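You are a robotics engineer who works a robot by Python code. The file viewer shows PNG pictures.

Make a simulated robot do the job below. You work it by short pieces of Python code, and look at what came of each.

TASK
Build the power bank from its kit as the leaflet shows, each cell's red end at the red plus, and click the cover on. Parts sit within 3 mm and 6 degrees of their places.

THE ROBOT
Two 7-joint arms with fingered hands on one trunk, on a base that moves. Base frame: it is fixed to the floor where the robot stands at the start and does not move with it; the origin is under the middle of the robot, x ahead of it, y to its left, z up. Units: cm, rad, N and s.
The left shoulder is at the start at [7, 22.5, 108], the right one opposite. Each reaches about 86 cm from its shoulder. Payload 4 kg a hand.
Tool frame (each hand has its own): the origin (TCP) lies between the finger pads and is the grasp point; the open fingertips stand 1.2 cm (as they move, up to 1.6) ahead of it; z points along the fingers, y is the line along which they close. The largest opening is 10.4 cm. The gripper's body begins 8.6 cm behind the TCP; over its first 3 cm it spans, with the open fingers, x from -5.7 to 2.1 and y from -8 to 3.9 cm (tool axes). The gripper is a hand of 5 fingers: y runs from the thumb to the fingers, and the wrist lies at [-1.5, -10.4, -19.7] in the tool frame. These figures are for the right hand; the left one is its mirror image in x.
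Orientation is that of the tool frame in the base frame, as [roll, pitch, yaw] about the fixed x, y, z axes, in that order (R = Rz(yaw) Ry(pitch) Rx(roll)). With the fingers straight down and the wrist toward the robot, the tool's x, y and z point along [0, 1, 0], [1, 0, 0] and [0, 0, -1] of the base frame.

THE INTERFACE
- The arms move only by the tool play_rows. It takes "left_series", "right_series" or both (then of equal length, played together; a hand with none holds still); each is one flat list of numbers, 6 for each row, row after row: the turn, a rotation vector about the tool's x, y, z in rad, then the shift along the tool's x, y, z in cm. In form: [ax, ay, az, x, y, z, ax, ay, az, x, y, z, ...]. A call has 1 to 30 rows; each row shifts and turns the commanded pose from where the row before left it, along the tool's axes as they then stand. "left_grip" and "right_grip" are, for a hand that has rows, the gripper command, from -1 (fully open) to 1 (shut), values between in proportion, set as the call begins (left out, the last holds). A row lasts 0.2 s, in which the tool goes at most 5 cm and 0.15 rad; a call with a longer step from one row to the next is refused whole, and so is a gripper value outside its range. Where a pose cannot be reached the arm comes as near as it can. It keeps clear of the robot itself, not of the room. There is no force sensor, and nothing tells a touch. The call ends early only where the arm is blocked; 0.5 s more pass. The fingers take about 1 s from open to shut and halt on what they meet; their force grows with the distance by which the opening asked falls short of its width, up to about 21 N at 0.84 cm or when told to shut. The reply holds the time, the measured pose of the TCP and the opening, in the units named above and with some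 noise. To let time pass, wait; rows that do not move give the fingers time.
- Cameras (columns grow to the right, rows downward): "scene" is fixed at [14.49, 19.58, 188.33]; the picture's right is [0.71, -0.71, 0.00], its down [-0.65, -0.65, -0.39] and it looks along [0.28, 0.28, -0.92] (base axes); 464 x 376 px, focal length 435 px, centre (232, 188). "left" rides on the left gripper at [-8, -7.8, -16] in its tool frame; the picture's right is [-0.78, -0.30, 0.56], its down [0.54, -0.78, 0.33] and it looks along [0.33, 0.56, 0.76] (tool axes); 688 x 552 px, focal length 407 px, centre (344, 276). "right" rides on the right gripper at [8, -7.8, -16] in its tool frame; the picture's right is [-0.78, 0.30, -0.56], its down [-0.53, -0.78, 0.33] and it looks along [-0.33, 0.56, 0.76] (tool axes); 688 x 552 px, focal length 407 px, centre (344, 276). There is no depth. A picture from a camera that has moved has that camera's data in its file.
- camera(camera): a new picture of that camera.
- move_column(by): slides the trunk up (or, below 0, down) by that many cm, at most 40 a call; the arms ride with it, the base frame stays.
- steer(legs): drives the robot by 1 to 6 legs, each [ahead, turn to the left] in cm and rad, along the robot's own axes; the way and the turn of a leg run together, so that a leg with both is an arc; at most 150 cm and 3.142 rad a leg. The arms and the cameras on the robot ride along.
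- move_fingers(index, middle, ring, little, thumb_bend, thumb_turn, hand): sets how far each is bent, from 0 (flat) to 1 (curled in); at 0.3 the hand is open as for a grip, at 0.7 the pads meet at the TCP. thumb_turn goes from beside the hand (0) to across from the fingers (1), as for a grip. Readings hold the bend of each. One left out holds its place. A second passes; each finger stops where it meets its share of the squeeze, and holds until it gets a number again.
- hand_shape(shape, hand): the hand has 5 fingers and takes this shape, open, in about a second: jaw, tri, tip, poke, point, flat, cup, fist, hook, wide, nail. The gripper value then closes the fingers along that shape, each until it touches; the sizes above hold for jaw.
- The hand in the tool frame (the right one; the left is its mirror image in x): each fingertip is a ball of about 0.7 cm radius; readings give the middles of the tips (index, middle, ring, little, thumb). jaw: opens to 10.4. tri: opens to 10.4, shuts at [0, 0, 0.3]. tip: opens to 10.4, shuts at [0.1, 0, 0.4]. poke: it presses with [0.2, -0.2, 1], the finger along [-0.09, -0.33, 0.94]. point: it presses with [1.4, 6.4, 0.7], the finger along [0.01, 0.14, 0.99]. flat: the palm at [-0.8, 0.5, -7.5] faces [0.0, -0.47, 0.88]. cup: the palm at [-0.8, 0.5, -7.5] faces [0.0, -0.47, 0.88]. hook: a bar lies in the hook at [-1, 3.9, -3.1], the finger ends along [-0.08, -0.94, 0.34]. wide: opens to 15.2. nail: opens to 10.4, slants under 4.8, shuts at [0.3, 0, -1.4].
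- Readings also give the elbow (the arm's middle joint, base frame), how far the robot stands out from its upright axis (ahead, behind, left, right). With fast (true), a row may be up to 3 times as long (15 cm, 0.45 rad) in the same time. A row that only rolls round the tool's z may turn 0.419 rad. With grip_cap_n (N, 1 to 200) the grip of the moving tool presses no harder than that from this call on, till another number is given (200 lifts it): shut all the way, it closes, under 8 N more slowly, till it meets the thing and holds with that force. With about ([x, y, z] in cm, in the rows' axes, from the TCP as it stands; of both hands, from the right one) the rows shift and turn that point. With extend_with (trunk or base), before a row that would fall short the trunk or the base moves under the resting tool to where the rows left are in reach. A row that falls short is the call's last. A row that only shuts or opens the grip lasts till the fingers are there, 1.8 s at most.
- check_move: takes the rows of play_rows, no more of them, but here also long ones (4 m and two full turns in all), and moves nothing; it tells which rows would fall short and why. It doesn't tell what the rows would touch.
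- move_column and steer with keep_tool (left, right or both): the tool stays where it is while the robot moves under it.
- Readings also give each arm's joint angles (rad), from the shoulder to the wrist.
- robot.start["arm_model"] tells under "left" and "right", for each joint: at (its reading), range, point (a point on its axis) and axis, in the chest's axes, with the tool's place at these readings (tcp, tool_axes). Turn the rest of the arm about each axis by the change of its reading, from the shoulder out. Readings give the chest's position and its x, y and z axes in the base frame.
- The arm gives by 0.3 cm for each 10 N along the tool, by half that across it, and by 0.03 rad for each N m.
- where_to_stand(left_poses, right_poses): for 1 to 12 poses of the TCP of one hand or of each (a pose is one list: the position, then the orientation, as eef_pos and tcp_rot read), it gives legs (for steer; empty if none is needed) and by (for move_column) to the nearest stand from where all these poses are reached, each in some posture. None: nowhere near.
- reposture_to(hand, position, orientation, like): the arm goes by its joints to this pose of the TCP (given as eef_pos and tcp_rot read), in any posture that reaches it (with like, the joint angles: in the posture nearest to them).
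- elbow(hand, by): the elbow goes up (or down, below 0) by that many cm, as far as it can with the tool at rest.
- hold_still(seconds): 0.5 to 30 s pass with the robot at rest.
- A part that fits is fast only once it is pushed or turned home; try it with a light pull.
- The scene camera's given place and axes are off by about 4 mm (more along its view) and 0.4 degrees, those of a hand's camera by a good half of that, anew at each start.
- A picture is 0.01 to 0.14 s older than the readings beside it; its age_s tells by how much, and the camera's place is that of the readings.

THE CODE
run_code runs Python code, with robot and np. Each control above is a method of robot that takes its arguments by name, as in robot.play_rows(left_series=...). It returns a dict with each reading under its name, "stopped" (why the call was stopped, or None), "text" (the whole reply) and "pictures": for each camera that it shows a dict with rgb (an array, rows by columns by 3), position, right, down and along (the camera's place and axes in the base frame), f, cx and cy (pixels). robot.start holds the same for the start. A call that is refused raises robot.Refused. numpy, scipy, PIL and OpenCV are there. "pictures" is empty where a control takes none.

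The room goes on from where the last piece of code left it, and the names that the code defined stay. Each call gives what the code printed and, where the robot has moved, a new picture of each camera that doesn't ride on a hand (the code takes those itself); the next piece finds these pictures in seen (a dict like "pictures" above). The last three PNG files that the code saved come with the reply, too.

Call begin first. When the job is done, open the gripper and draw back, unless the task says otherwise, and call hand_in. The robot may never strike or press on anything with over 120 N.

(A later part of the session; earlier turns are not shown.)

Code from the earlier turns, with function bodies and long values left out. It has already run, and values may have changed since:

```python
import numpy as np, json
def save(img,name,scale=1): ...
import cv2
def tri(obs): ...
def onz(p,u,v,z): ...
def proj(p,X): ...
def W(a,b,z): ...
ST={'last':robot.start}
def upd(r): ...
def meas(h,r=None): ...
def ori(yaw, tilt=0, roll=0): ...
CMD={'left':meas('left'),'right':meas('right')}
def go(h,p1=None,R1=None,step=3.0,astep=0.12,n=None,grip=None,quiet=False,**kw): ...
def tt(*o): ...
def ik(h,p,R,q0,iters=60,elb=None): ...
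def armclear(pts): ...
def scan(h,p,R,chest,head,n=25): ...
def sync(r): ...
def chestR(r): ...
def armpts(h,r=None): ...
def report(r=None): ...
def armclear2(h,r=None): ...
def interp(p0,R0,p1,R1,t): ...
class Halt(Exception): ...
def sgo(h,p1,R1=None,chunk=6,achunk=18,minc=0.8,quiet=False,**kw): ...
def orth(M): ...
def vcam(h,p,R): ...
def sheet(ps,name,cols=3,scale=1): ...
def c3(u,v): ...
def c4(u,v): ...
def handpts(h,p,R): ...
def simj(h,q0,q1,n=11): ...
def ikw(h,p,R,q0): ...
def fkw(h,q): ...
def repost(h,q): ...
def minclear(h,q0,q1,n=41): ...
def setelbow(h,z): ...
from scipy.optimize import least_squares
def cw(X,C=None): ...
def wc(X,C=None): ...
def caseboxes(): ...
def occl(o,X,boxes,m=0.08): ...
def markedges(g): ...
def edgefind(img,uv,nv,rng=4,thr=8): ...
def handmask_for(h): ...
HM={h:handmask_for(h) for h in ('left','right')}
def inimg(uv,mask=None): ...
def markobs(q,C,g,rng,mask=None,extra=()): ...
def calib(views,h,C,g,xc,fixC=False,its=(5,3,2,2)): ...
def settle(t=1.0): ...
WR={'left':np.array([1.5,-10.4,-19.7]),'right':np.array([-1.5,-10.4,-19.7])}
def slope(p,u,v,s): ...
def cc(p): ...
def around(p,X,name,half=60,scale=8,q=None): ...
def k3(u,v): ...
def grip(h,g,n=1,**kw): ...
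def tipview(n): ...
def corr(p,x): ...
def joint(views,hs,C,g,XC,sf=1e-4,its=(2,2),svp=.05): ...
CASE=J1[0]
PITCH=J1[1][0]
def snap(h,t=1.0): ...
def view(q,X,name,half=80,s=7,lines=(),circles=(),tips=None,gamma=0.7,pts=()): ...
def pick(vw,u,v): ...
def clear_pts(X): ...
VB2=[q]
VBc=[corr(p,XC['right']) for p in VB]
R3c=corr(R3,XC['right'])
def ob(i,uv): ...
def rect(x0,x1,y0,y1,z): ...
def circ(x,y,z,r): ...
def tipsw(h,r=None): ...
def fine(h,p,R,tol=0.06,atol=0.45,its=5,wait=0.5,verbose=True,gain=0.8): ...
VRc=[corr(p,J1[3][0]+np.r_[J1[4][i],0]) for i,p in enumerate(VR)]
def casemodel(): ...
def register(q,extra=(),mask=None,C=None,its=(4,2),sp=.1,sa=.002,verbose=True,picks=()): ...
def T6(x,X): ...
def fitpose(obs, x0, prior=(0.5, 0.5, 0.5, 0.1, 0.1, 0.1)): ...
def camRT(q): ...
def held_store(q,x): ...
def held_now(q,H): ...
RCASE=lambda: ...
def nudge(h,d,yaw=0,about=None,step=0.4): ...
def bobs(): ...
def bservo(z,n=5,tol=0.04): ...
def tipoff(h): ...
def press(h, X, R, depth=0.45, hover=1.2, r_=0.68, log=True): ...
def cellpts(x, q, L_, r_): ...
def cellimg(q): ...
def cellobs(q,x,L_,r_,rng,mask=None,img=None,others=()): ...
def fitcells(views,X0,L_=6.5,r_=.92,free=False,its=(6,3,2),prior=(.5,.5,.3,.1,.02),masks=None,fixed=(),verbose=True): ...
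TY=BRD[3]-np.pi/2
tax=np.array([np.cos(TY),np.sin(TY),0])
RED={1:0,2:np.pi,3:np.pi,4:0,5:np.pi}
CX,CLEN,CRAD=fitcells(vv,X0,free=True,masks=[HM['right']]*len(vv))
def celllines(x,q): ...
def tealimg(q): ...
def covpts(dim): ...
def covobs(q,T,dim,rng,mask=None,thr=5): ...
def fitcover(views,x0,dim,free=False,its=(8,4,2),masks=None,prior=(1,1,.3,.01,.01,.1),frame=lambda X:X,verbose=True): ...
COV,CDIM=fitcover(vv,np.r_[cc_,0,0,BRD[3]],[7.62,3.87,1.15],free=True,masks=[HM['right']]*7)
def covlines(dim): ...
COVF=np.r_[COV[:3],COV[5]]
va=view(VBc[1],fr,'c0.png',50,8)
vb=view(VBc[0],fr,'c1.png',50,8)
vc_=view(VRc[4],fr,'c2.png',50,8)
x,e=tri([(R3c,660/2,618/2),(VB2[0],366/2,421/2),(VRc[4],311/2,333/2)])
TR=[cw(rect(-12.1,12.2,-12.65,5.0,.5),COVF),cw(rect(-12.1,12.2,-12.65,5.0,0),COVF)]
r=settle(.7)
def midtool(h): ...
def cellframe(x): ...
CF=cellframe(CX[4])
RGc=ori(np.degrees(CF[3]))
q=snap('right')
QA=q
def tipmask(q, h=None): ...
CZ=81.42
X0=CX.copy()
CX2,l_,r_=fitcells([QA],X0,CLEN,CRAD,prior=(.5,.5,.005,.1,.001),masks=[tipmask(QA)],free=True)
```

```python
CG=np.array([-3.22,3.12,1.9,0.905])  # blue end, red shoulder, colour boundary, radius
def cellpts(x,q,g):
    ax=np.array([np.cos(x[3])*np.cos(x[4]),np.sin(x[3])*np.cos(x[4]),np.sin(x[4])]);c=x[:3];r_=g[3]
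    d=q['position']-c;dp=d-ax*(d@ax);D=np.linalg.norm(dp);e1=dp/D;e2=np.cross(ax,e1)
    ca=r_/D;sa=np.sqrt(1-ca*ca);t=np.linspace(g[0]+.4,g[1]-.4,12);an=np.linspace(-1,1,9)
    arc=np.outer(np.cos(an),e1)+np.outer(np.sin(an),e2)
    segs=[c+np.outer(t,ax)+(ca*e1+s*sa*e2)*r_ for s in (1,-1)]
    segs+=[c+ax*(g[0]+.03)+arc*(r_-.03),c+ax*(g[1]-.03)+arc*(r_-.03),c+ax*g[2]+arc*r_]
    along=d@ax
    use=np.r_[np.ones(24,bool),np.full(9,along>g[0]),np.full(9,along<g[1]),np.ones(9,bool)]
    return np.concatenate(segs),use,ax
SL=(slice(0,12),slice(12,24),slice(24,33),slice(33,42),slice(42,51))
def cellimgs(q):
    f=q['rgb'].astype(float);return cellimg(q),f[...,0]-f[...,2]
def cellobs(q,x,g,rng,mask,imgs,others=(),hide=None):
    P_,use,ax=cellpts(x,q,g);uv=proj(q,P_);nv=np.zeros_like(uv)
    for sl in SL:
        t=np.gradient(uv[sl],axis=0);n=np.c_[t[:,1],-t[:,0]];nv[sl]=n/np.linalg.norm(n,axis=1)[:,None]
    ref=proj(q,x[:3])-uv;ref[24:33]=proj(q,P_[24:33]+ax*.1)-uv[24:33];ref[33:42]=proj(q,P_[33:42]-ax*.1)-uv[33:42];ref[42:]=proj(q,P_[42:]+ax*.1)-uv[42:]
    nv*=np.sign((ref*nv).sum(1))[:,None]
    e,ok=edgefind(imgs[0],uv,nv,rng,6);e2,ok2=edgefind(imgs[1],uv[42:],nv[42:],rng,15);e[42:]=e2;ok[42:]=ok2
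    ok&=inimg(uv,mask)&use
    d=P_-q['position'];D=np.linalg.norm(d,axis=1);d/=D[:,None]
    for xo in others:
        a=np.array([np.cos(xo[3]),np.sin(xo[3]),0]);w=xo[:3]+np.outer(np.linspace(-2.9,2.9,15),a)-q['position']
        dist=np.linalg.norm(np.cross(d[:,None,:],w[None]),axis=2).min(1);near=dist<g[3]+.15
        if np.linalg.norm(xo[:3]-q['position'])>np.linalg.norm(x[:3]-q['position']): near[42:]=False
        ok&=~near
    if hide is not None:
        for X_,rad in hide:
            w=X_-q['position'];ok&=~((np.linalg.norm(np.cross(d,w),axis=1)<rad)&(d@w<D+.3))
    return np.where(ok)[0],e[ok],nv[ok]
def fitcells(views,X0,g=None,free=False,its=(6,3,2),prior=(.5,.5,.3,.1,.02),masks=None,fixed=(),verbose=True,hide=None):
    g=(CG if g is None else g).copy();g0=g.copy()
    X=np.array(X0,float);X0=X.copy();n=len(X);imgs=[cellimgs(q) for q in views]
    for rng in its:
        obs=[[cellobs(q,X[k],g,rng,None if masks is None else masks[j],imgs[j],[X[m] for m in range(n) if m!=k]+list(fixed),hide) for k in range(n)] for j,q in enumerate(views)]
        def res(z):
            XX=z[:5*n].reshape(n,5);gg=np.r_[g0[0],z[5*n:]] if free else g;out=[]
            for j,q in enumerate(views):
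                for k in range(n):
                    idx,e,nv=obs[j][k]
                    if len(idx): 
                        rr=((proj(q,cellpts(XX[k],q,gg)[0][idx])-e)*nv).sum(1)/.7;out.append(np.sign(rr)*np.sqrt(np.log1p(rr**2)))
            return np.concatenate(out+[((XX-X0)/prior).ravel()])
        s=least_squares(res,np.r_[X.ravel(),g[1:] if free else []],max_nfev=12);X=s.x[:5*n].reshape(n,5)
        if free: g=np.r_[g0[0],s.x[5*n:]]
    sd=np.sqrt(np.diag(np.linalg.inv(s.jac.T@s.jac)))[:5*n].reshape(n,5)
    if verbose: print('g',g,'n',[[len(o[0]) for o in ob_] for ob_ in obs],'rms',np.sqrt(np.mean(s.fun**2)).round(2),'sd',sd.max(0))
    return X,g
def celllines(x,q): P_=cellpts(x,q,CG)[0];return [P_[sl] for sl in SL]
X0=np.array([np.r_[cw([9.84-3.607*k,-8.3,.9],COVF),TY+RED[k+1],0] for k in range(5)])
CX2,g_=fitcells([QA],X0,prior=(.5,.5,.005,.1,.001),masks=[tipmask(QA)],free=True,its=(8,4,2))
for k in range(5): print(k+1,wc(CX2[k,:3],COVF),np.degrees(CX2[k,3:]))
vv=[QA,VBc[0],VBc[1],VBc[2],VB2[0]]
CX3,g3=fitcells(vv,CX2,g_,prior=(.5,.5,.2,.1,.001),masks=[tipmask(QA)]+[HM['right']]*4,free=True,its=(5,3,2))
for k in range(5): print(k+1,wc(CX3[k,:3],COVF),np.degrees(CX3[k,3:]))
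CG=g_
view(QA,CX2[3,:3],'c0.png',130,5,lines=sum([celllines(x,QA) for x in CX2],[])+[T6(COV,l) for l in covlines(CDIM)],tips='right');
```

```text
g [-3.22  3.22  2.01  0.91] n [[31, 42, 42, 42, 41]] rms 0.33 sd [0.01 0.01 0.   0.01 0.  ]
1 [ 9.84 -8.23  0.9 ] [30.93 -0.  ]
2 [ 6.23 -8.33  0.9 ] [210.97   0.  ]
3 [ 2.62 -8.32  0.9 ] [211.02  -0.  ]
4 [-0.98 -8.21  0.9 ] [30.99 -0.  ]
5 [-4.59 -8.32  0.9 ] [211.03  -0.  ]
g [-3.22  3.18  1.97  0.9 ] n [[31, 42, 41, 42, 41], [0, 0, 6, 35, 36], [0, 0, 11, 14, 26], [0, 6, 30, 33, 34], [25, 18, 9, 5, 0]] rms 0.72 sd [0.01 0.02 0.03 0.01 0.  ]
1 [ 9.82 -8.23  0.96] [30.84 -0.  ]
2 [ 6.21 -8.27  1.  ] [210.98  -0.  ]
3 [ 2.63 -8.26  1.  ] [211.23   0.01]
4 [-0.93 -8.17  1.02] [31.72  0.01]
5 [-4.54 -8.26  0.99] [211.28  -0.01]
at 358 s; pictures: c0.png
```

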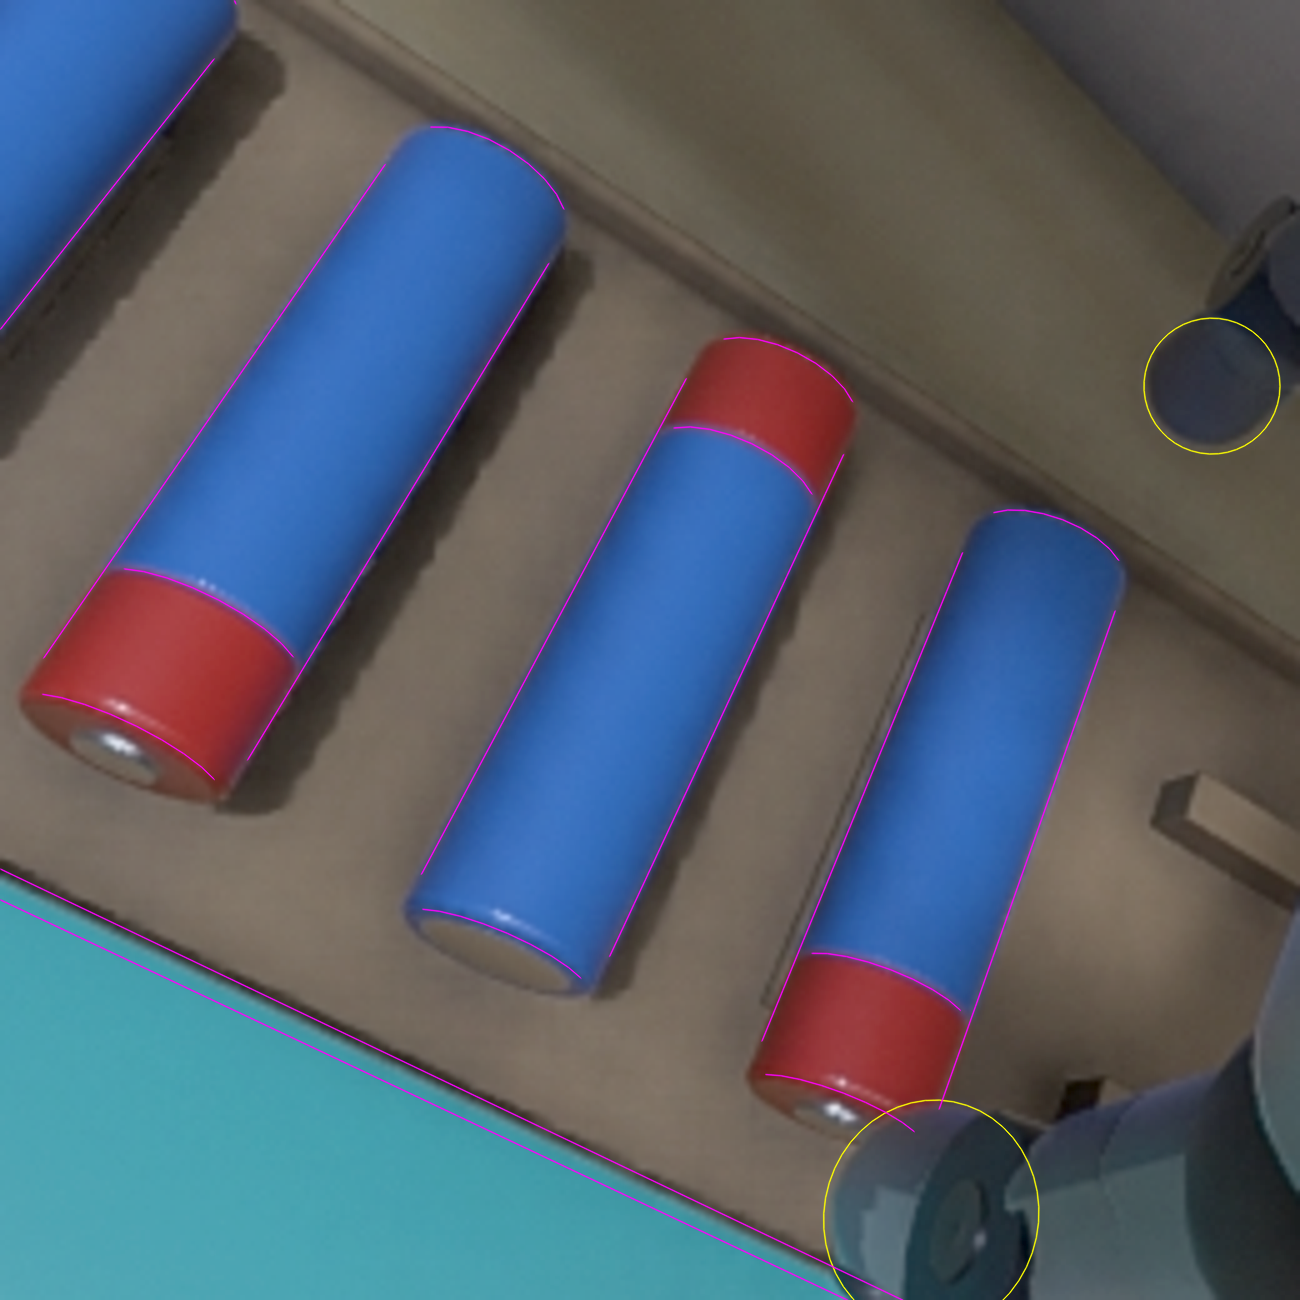

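```python
def gapmid(h):
    T=np.array(ST['last'][h+'_fingertips']);return (T[0]+T[4])/2+[0,.055,0]
def truec(x): return x[:3]+.05*np.array([np.cos(x[3]),np.sin(x[3]),0])
def straddle(h,x,push=1.0):
    CF=cellframe(x);CF[:3]=truec(x);R=ori(np.degrees(CF[3]));m=gapmid(h)
    P=lambda d,z: cw([d,0,z],CF)-R@m
    fine(h,P(0,1.25),R,its=3,tol=.07)
    if push>0:
        for d,z in [(.45,1.0),(.75,.85),(push,.75)]: go(h,P(d,z),R,step=.25,quiet=True)
        fine(h,P(push-.05,.52),R,its=3,tol=.07)
    else: fine(h,P(0,.52),R,its=3,tol=.07)
    print('tips',wc(tipsw(h),CF),ST['last'][h+'_width']);return CF
CF=straddle('right',CX2[4])
q=snap('right',0)
x0=CX2[4].copy();x0[:3]+=tax*.6
xc,_=fitcells([q],[x0],prior=(.5,.5,.005,.1,.001),masks=[tipmask(q)]);print(wc(truec(xc[0]),CF),np.degrees(xc[0,3]))
view(q,xc[0,:3],'c0.png',130,4,lines=celllines(xc[0],q),tips='right');
```

```text
fine right 1 err [-0.04  0.07 -0.06] [-0.1   0.05  0.27]
fine right 2 err [-0.05  0.06  0.03] [-0.1   0.05  0.27]
tips [[ 5.23  0.09  0.53]
 [-3.47  0.05  0.57]] 6.98
g [-3.22  3.22  2.01  0.91] n [[41]] rms 0.45 sd [0.01 0.01 0.   0.   0.  ]
[ 0.5   0.09 -0.  ] 210.96160183390873
at 366 s; pictures: scene, c0.png
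```

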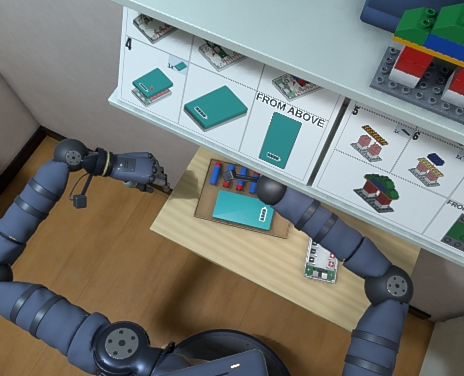

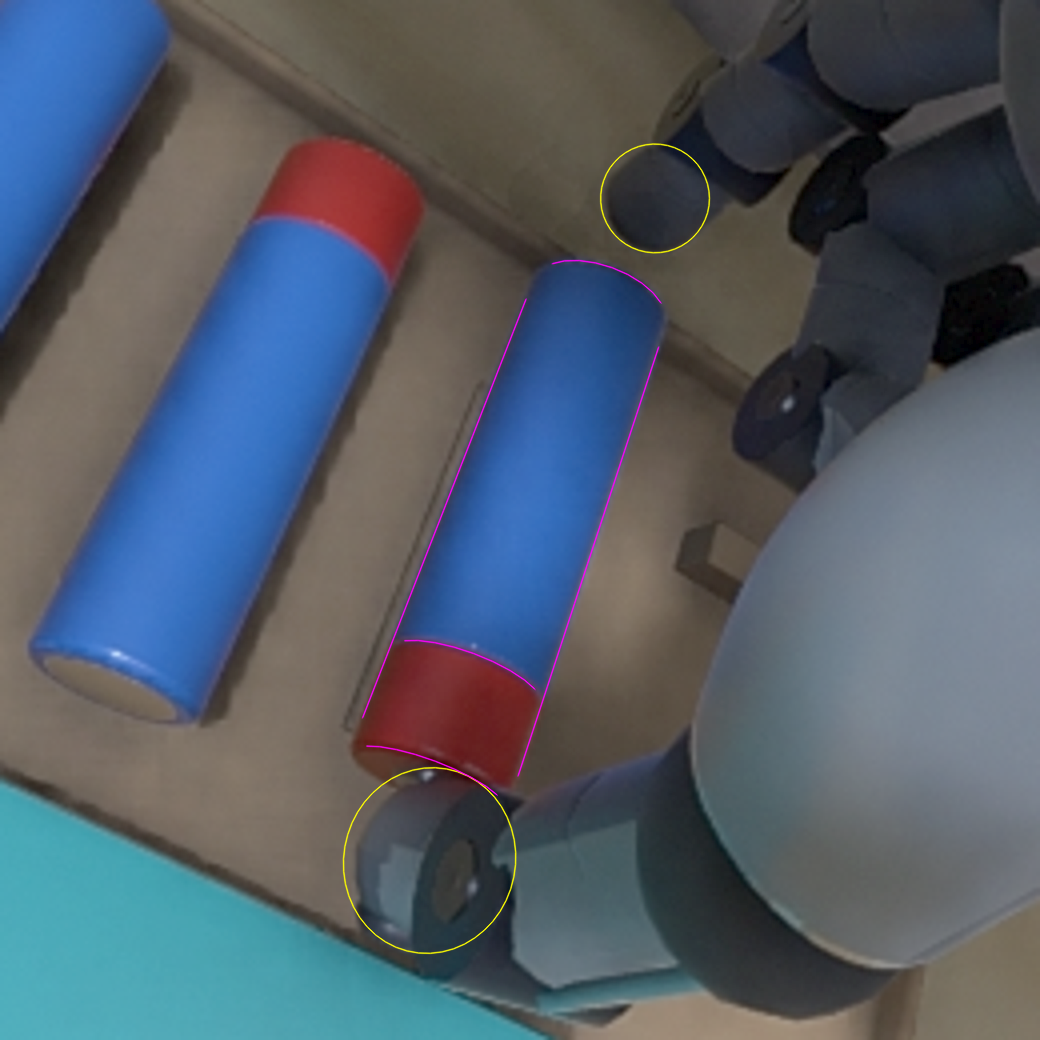

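```python
def closecell(h,CF,back=0.2,cap=10):
    p,R=CMD[h];a=np.array([np.cos(CF[3]),np.sin(CF[3]),0])
    go(h,p-a*back,R,n=1,quiet=True)
    r=grip(h,1,grip_cap_n=cap);r=settle(.8);print('closed',r[h+'_width'],wc(tipsw(h),CF))
    go(h,CMD[h][0]+[0,0,0.6],step=.3,quiet=True);r=settle(.5);print('lifted',r[h+'_width'],wc(tipsw(h),CF))
closecell('right',CF)
def heldcell(h,x0,q=None,name='c0.png',others=(),prior=(.5,.5,.15,.1,.03)):
    q=q or snap(h,.3)
    xc,_=fitcells([q],[x0],prior=prior,masks=[tipmask(q)],fixed=others);xc=xc[0]
    p,R=meas(h);print('cell in tool',R.T@(xc[:3]-p),'axis in tool',R.T@cellpts(xc,q,CG)[2],'world z',xc[2])
    if name: view(q,xc[:3],name,130,4,lines=celllines(xc,q),tips=h)
    return q,xc
x0=xc[0].copy();x0[:3]+=tax*.2+[0,0,.6]
q,x1=heldcell('right',x0)
```

```text
closed 5.99 [[ 4.22 -0.02  0.45]
 [-3.3  -0.05  0.58]]
lifted 5.99 [[ 4.39 -0.09  1.08]
 [-3.13 -0.11  1.2 ]]
Traceback (most recent call last):
  File "code87", line 15, in <module>
    q,x1=heldcell('right',x0)
         ~~~~~~~~^^^^^^^^^^^^
  File "code87", line 9, in heldcell
    q=q or snap(h,.3)
           ~~~~^^^^^^
  File "code59", line 4, in snap
    if t: settle(t)
          ~~~~~~^^^
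  File "code40", line 3, in settle
    def settle(t=1.0): return upd(robot.hold_still(seconds=t))
                                  ~~~~~~~~~~~~~~~~^^^^^^^^^^^
Refused: 0.3 is not a number from 0.5 to 30
at 370 s; pictures: scene
```

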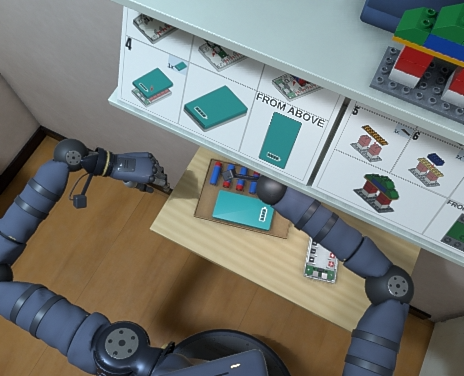

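```python
def heldcell(h,x0,q=None,name='c0.png',others=(),prior=(.5,.5,.15,.1,.03)):
    q=q or snap(h,.5)
    xc,_=fitcells([q],[x0],prior=prior,masks=[tipmask(q)],fixed=others);xc=xc[0]
    p,R=meas(h);print('cell in tool',R.T@(xc[:3]-p),'axis in tool',R.T@cellpts(xc,q,CG)[2],'world z',xc[2],'w',ST['last'][h+'_width'])
    if name: view(q,xc[:3],name,130,4,lines=celllines(xc,q),tips=h)
    return q,xc
q,x1=heldcell('right',x0)
```

```text
g [-3.22  3.22  2.01  0.91] n [[37]] rms 0.36 sd [0.07 0.02 0.09 0.01 0.01]
cell in tool [-0.03  0.1   0.96] axis in tool [ 0.01 -1.    0.01] world z 81.89657598332958 w 5.99
at 370 s; pictures: scene, c0.png
```

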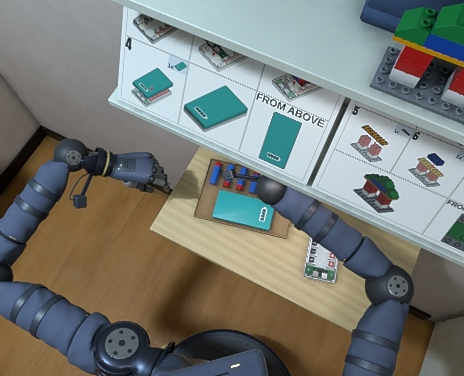

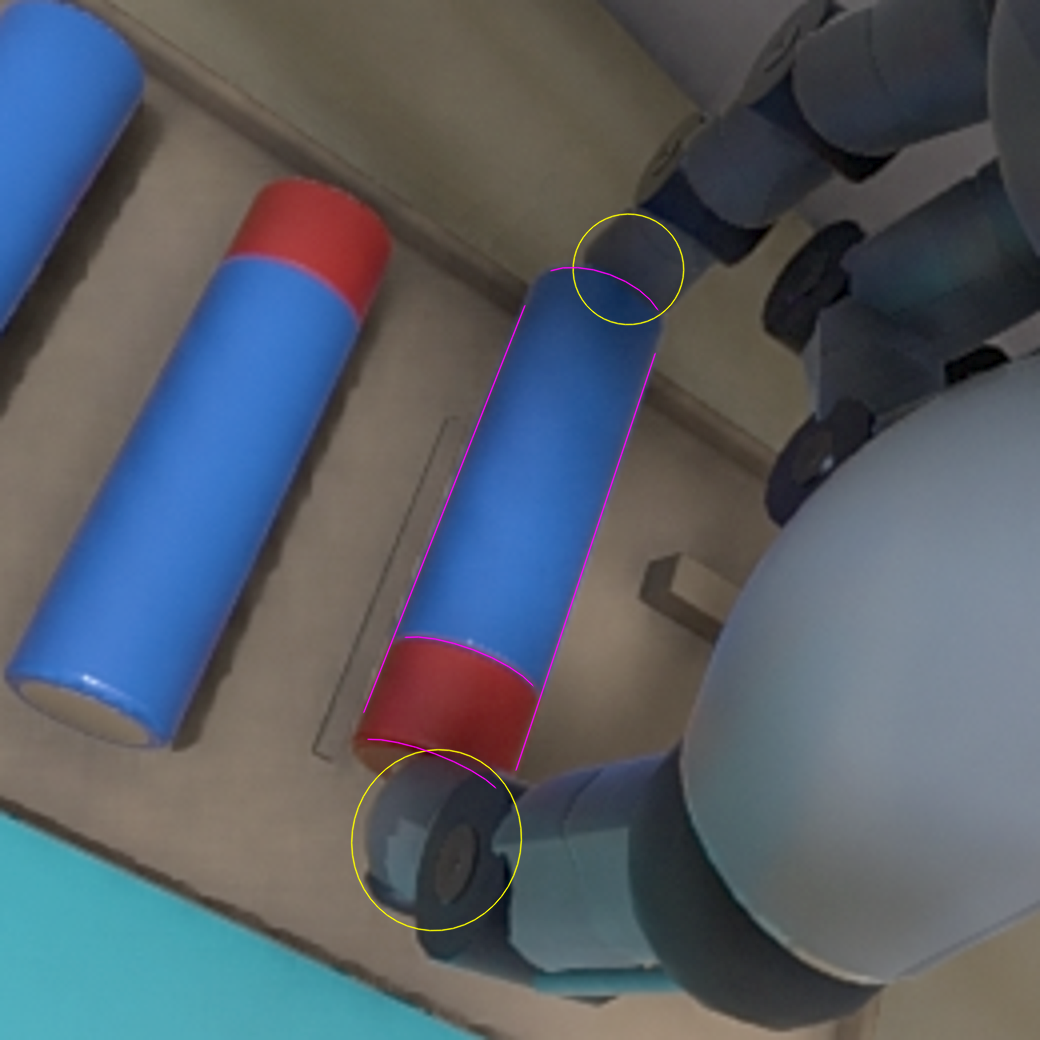

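```python
settle(8);q,x2=heldcell('right',x1,name=None)
print(proj(q,x2[:3]),ST['last']['right_fingertips'])
settle(8);q,x3=heldcell('right',x1,name=None)
print(proj(q,x3[:3]),ST['last']['right_fingertips'])
```

```text
g [-3.22  3.22  2.01  0.91] n [[37]] rms 0.27 sd [0.07 0.02 0.09 0.01 0.01]
cell in tool [-0.05  0.14  1.03] axis in tool [ 0.01 -1.    0.01] world z 81.83086740914676 w 5.89
[333.02 350.5 ] [[0.0, 3.67, 0.36], [-0.95, -0.17, -5.9], [-2.47, -0.4, -6.52], [-3.72, -0.51, -7.0], [0.06, -3.67, 0.38]]
g [-3.22  3.22  2.01  0.91] n [[37]] rms 0.32 sd [0.07 0.02 0.09 0.01 0.01]
cell in tool [-0.06  0.13  1.03] axis in tool [ 0.01 -1.    0.01] world z 81.82899820118189 w 5.95
[332.88 350.89] [[0.0, 3.67, 0.36], [-0.95, -0.17, -5.9], [-2.47, -0.4, -6.52], [-3.72, -0.51, -7.0], [-0.05, -3.84, 0.35]]
at 387 s; pictures: scene
```

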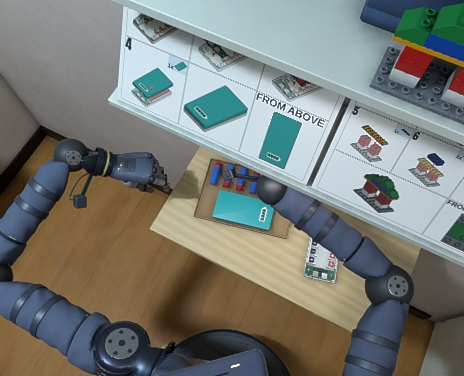

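```python
CY=np.degrees(CASE[3])
def intool(h,x):
    p,R=meas(h);ax=np.array([np.cos(x[3])*np.cos(x[4]),np.sin(x[3])*np.cos(x[4]),np.sin(x[4])]);return R.T@(x[:3]-p),R.T@ax
def fromtool(h,H):
    p,R=meas(h);a=R@H[1];return np.r_[p+R@H[0],np.arctan2(a[1],a[0]),np.arcsin(a[2])]
def slotu(i): return (i-3)*PITCH
def carry(h,H,slot,via):
    w0=ST['last'][h+'_width']
    def ck():
        w=ST['last'][h+'_width']
        if abs(w-w0)>.4: raise Halt(f'width {w}')
    p,R=CMD[h];go(h,[p[0],p[1],84.4],step=.6,quiet=True);ck()
    for pv,y in via: sgo(h,pv,ori(y),chunk=5,step=1.5,astep=.08,minc=.3,quiet=True);ck()
    R=ori(CY+(90 if h=='right' else -90))
    sgo(h,cw([slotu(slot),.04,3.0])-R@H[0],R,chunk=5,step=1.5,astep=.08,minc=.3);ck()
HC=intool('right',x3)
carry('right',HC,5,[(W(61,17,84.4),75)])
sgo('left',W(50,33,88.5),ori(-55,22),chunk=6,quiet=True)
sgo('left',W(56,22,87.5),ori(-65,25),chunk=5)
QR=snap('right');QL=snap('left',0)
x0=fromtool('right',HC)
view(QR,x0[:3],'c0.png',150,4,lines=celllines(x0,QR)+[(cw(l),(0,255,255)) for l in casemodel()]);view(QL,x0[:3],'c1.png',110,5,lines=celllines(x0,QL)+[(cw(l),(0,255,255)) for l in casemodel()]);
```

```text
right t 396.4 stop None pos [55.65 26.53 84.41] abz [61.07  8.46 84.41] rpy [-179.91   -0.06 -148.17] w 5.88 elbow [ 46.14 -23.41  94.42] err [-0.16 -0.    0.03] [-0.11  0.    0.11]
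   clear [2.39 5.37 8.5 ] q [ 1.49  0.56 -1.18  1.44  1.94 -1.48 -0.83]
left t 401.4 stop None pos [46.8  38.08 87.41] abz [56.12 22.15 87.41] rpy [155.16  -0.29  25.04] w 3.11 elbow [33.5  59.64 90.38] err [ 0.07  0.18 -0.09] [ 0.26 -0.19  0.04]
   clear [ 5.54 15.11  7.53] q [ 1.26  0.81 -1.02  1.78  2.07 -1.05 -0.71]
at 402 s; pictures: scene, c0.png, c1.png
```

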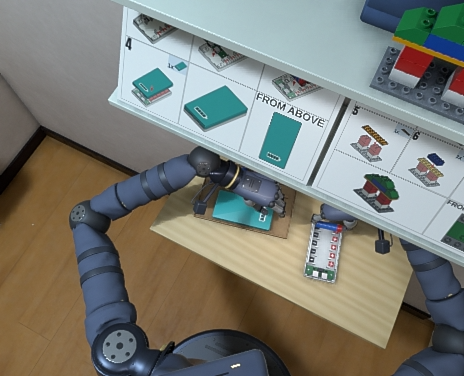

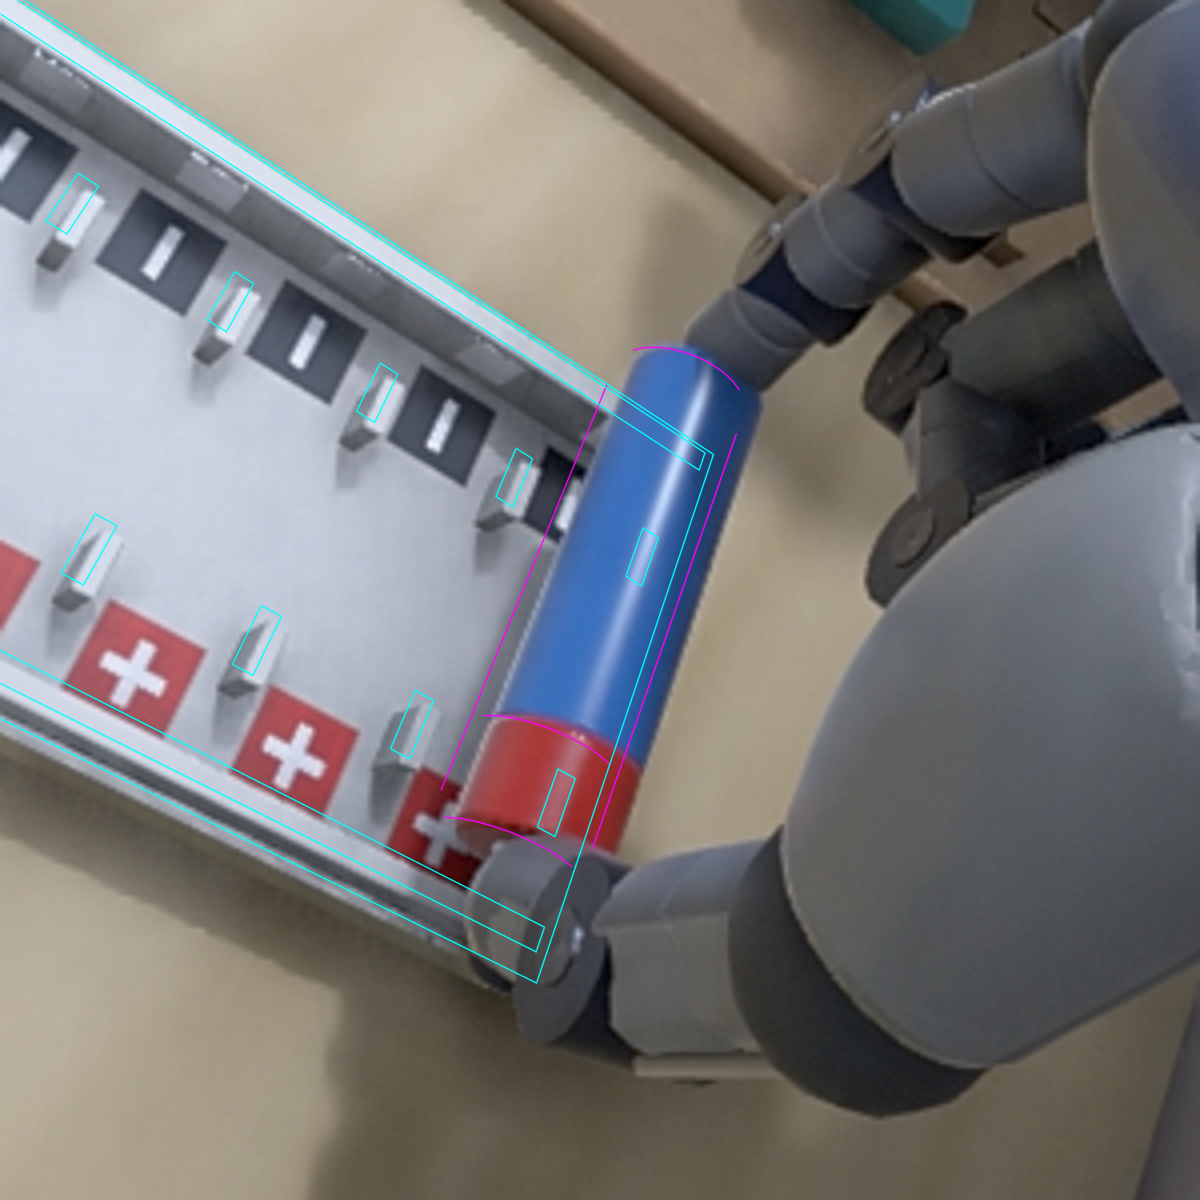

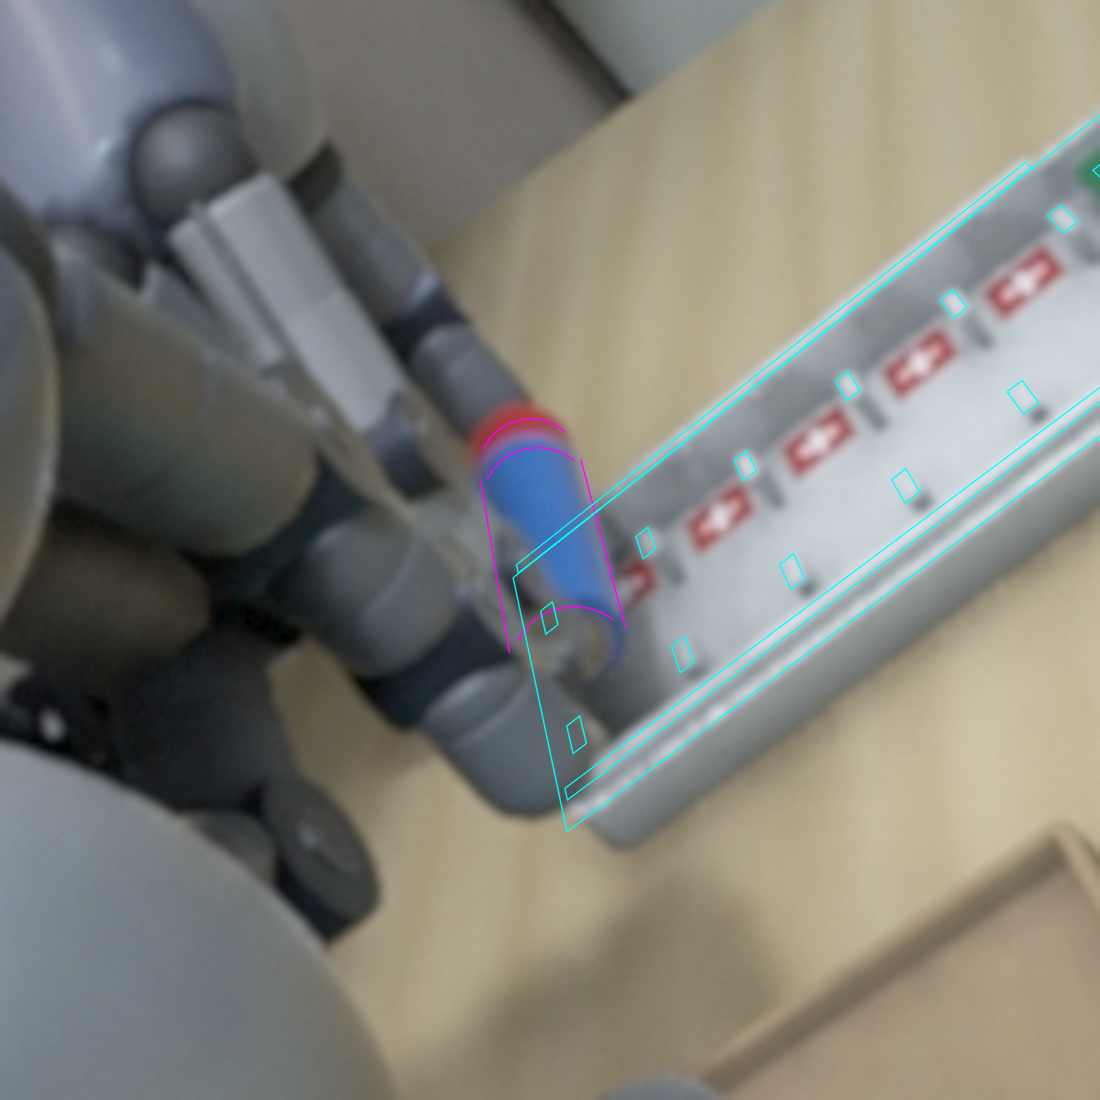

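```python
def cellbox(x):
    c=wc(x[:3]);return (c-[1.1,3.4,1.0],c+[1.1,3.4,1.0])
def lmask():
    m=np.zeros((552,688),np.uint8);cv2.fillPoly(m,[np.array([[0,330],[130,225],[220,185],[290,208],[325,245],[345,290],[345,345],[372,415],[420,470],[420,520],[300,520],[0,552]])],1);return m.astype(bool)
QRr=register(QR,[cellbox(x0)],mask=tipmask(QR),its=(6,3,2));QLr=register(QL,[cellbox(x0)],mask=lmask())
def showcell(x): print('cell in case',wc(x[:3]),'yaw',round((np.degrees(x[3])-CY+90+180)%360-180,2),'pitch',round(np.degrees(x[4]),2))
xr,_=fitcells([QRr],[x0],prior=(.5,.5,.3,.1,.03),masks=[tipmask(QR)],its=(9,4,2));showcell(xr[0])
xb_,_=fitcells([QRr,QLr],xr,prior=(.5,.5,.3,.1,.03),masks=[tipmask(QR),lmask()],its=(4,2));showcell(xb_[0]);x1=xb_[0]
print(intool('right',x1),HC,ST['last']['right_fingertips'],wc(tipsw('right')))
view(QRr,x0[:3],'c0.png',110,5,lines=celllines(x1,QRr)+[(cw(l),(0,255,255)) for l in casemodel()],tips='right');view(QLr,x0[:3],'c1.png',70,8,lines=celllines(x1,QLr),tips='right');
```

```text
reg right 176 rms 0.38 shift px [2.5  3.34] x [-0.12 -0.12  0.04] [ 1.2  -0.45  1.82]
reg left 104 rms 0.51 shift px [ 0.07 -0.36] x [ 0.    0.02 -0.  ] [-0.12 -0.24  0.09]
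g [-3.22  3.22  2.01  0.91] n [[37]] rms 0.44 sd [0.02 0.09 0.12 0.01 0.01]
cell in case [4.39 0.33 2.67] yaw 0.69 pitch -2.22
g [-3.22  3.22  2.01  0.91] n [[37], [21]] rms 0.52 sd [0.01 0.02 0.03 0.   0.01]
cell in case [4.34 0.27 2.79] yaw 0.39 pitch -1.6
(array([-0.2 ,  0.43,  1.17]), array([-0.01, -1.  ,  0.03])) (array([-0.06,  0.13,  1.03]), array([ 0.01, -1.  ,  0.01])) [[-0.08, 3.73, 0.41], [-0.95, -0.17, -5.9], [-2.47, -0.43, -6.5], [-3.72, -0.51, -7.0], [0.03, -3.75, 0.39]] [[ 4.22  3.57  3.54]
 [ 4.1  -3.91  3.56]]
at 402 s; pictures: c0.png, c1.png
```

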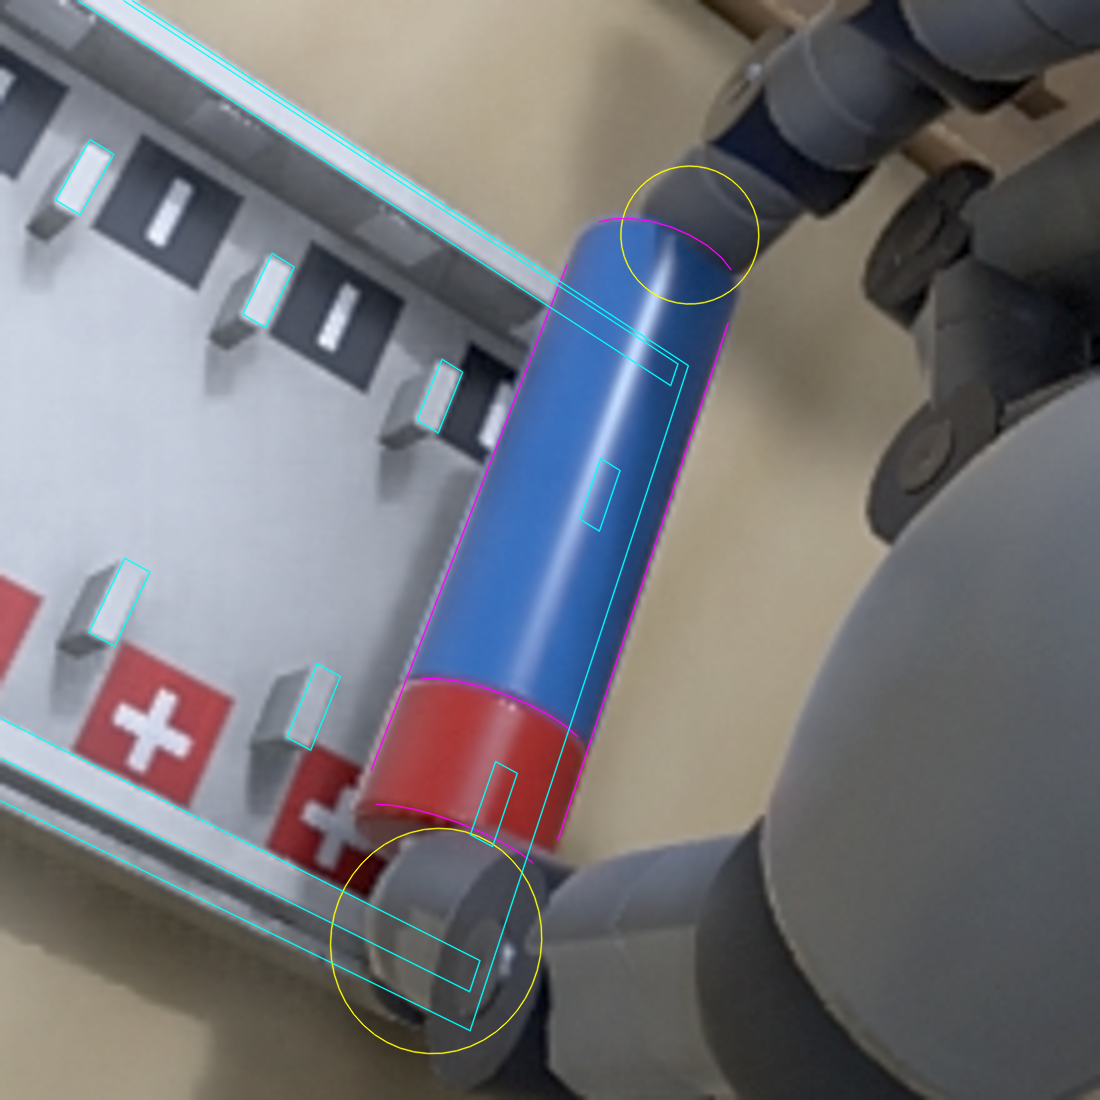

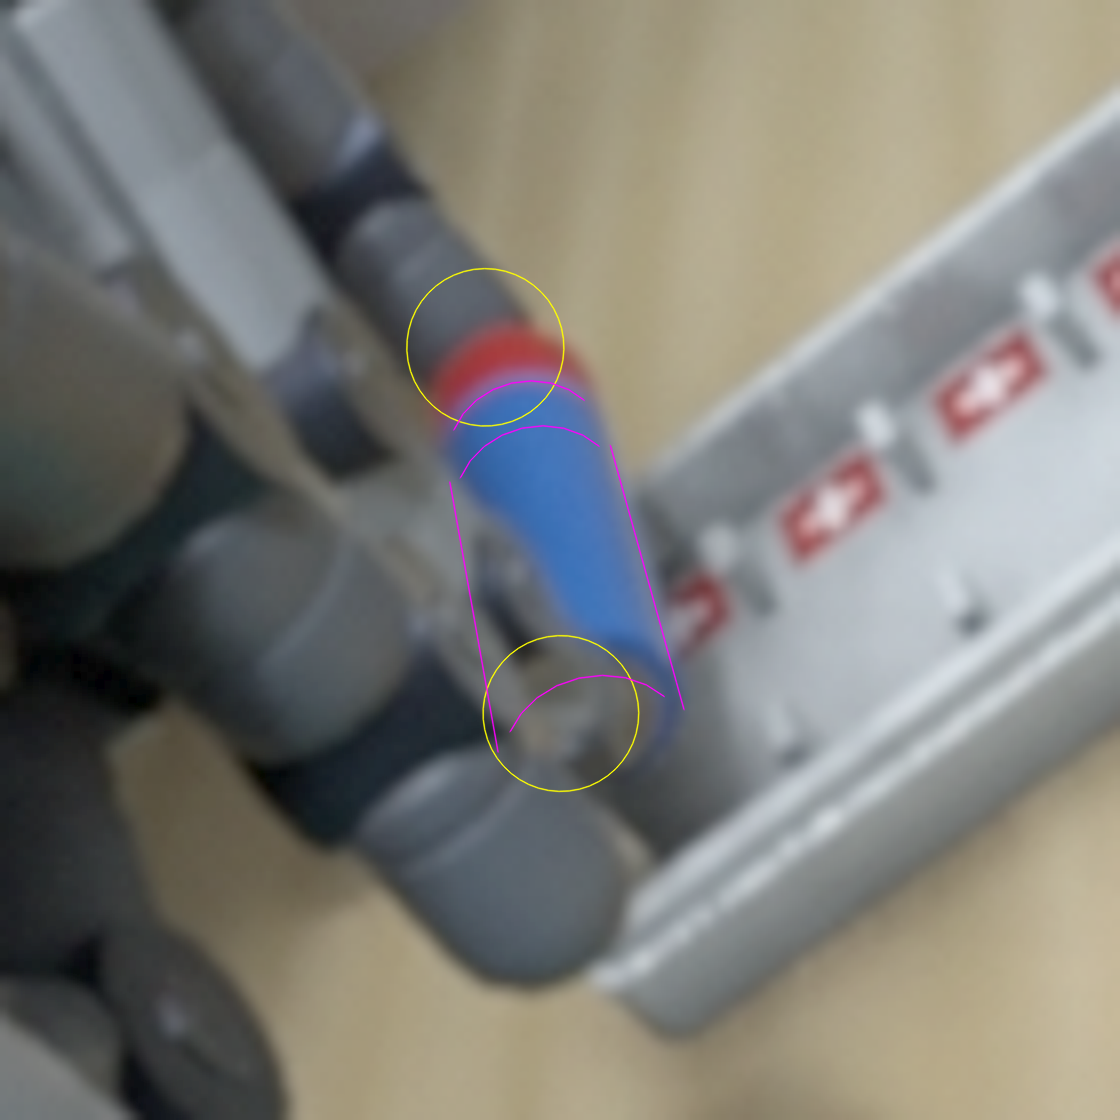

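```python
x0b=x0.copy();x0b[:3]+=RCASE()@[0.1,-.1,.1]
xb_,_=fitcells([QRr,QLr],[x0b],prior=(.3,.3,.3,.1,.03),masks=[tipmask(QR),lmask()],its=(6,4,2));showcell(xb_[0]);x1=xb_[0];showcell(x0)
print(intool('right',x1))
view(QRr,x0[:3],'c0.png',110,5,lines=celllines(x1,QRr),tips='right');view(QLr,x0[:3],'c1.png',70,8,lines=celllines(x1,QLr),tips='right');
```

```text
g [-3.22  3.22  2.01  0.91] n [[37], [28]] rms 0.66 sd [0.01 0.01 0.02 0.   0.01]
cell in case [4.16 0.07 3.16] yaw -0.82 pitch 0.2
cell in case [ 4.19 -0.04  2.92] yaw -0.55 pitch -0.77
(array([-0.03,  0.23,  0.79]), array([ 0.01, -1.  , -0.  ]))
at 402 s; pictures: c0.png, c1.png
```

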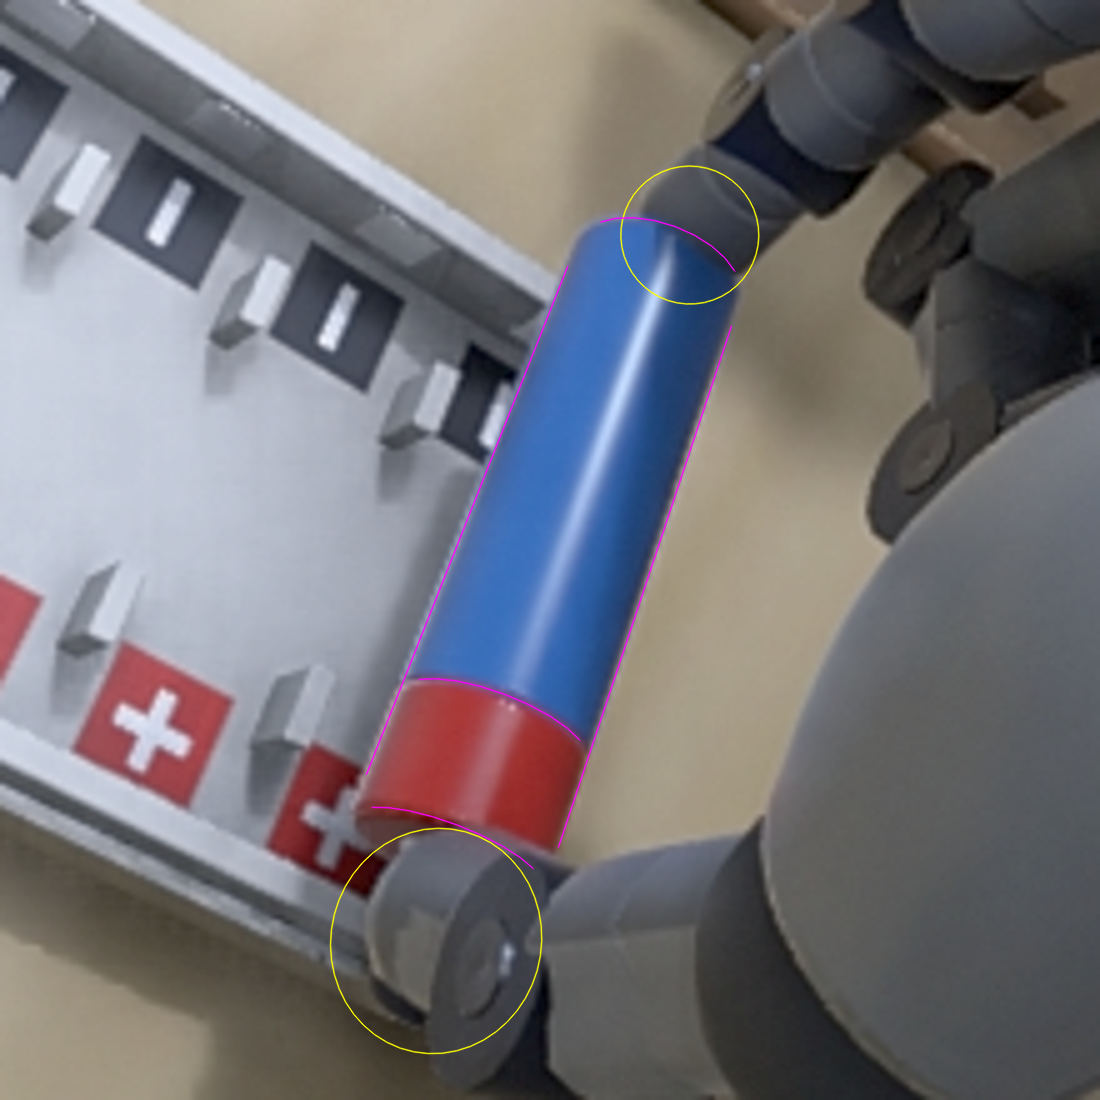

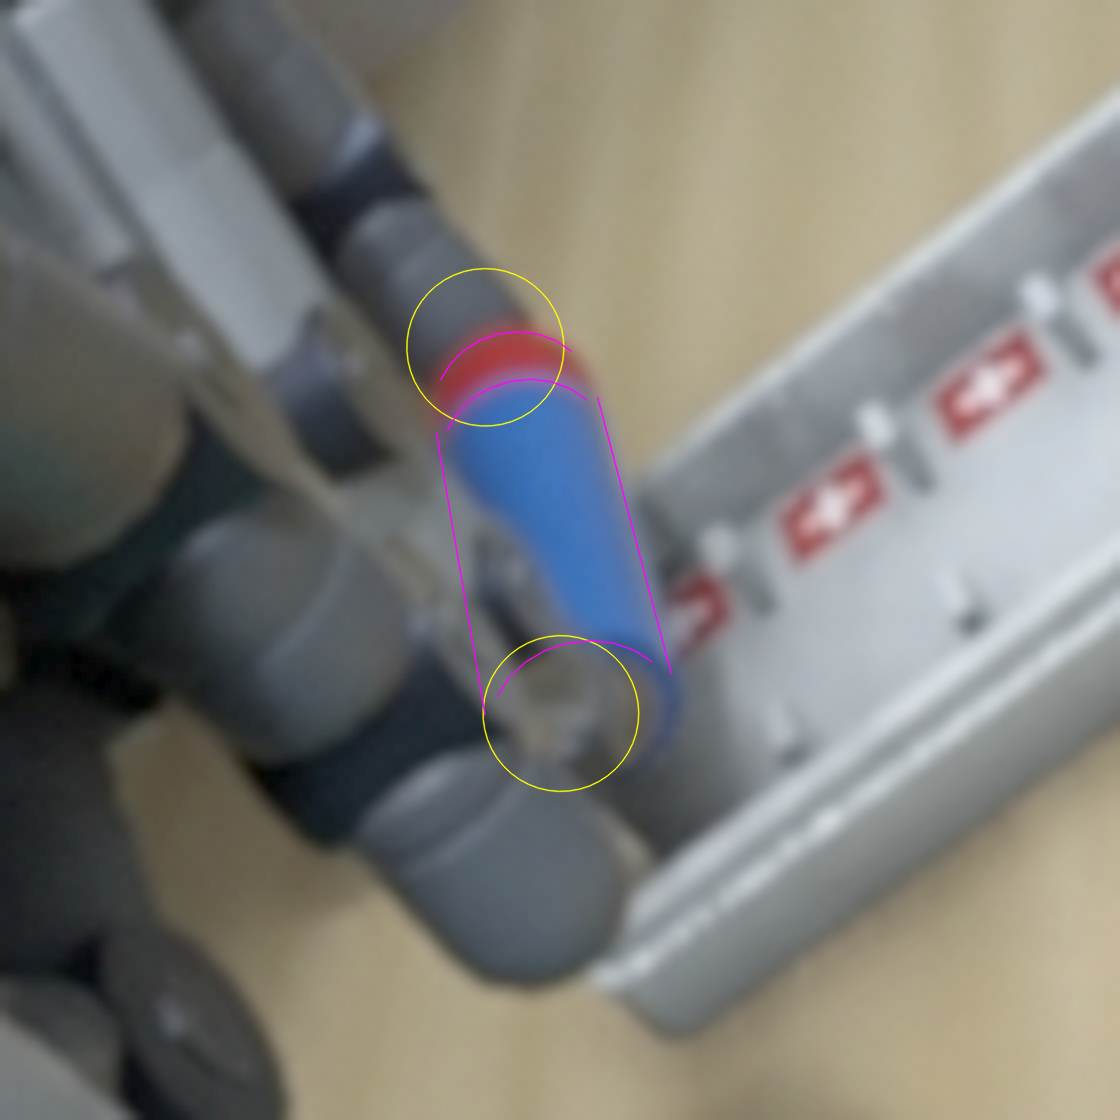

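```python
HC=intool('right',x1)
tg=cw([2,0,2])
for u,v,z,y,t in [(-8,12,6,0,25),(-8,12,6,10,30),(-6,12,6,15,35),(-7,11,5,20,20),(-4,13,6,20,35),(-4,12,6,5,30)]:
    R=ori(y,t);p=cw([u,v,z]);vc=vcam('left',p,R)
    q_,e=ikw('left',p,R,ST['last']['left_joint angles'])
    print((u,v,z,y,t),proj(vc,tg).round(),'cam',wc(vc['position']),'wrist',wc(p+R@WR['left']),q_,e<1e-3)
print('right cam',wc(QR['position']),'wrist',wc(armpts('right')[5]))
```

```text
(-8, 12, 6, 0, 25) [425. 213.] cam [-23.97  12.47  17.2 ] wrist [-22.31  22.61  19.46] [ 1.32  0.46 -1.17  2.51  0.58 -1.81  1.29] False
(-8, 12, 6, 10, 30) [466. 214.] cam [-24.67  10.03  15.96] wrist [-24.96  20.37  17.86] [ 1.5   0.34 -1.42  2.51  0.48 -2.01  1.61] False
(-6, 12, 6, 15, 35) [507. 226.] cam [-23.21   8.82  14.63] wrist [-24.55  19.14  16.17] [ 1.66  0.34 -1.64  2.51  0.43 -2.01  1.83] False
(-7, 11, 5, 20, 20) [471. 180.] cam [-21.16   5.77  17.37] wrist [-22.86  15.82  19.95] [ 1.69  0.32 -1.51  2.44  0.8  -1.98  1.89] True
(-4, 13, 6, 20, 35) [555. 218.] cam [-20.87   8.33  14.63] wrist [-23.1   18.5   16.17] [ 1.77  0.37 -1.73  2.51  0.49 -1.98  1.95] False
(-4, 12, 6, 5, 30) [484. 225.] cam [-20.78  11.49  15.96] wrist [-20.17  21.82  17.86] [ 1.23  0.51 -1.19  2.51  0.35 -1.78  1.26] False
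right cam [-3.81 -8.01 19.55] wrist [  5.79 -10.59  23.79]
at 402 s; pictures: none, as the robot has not moved
```

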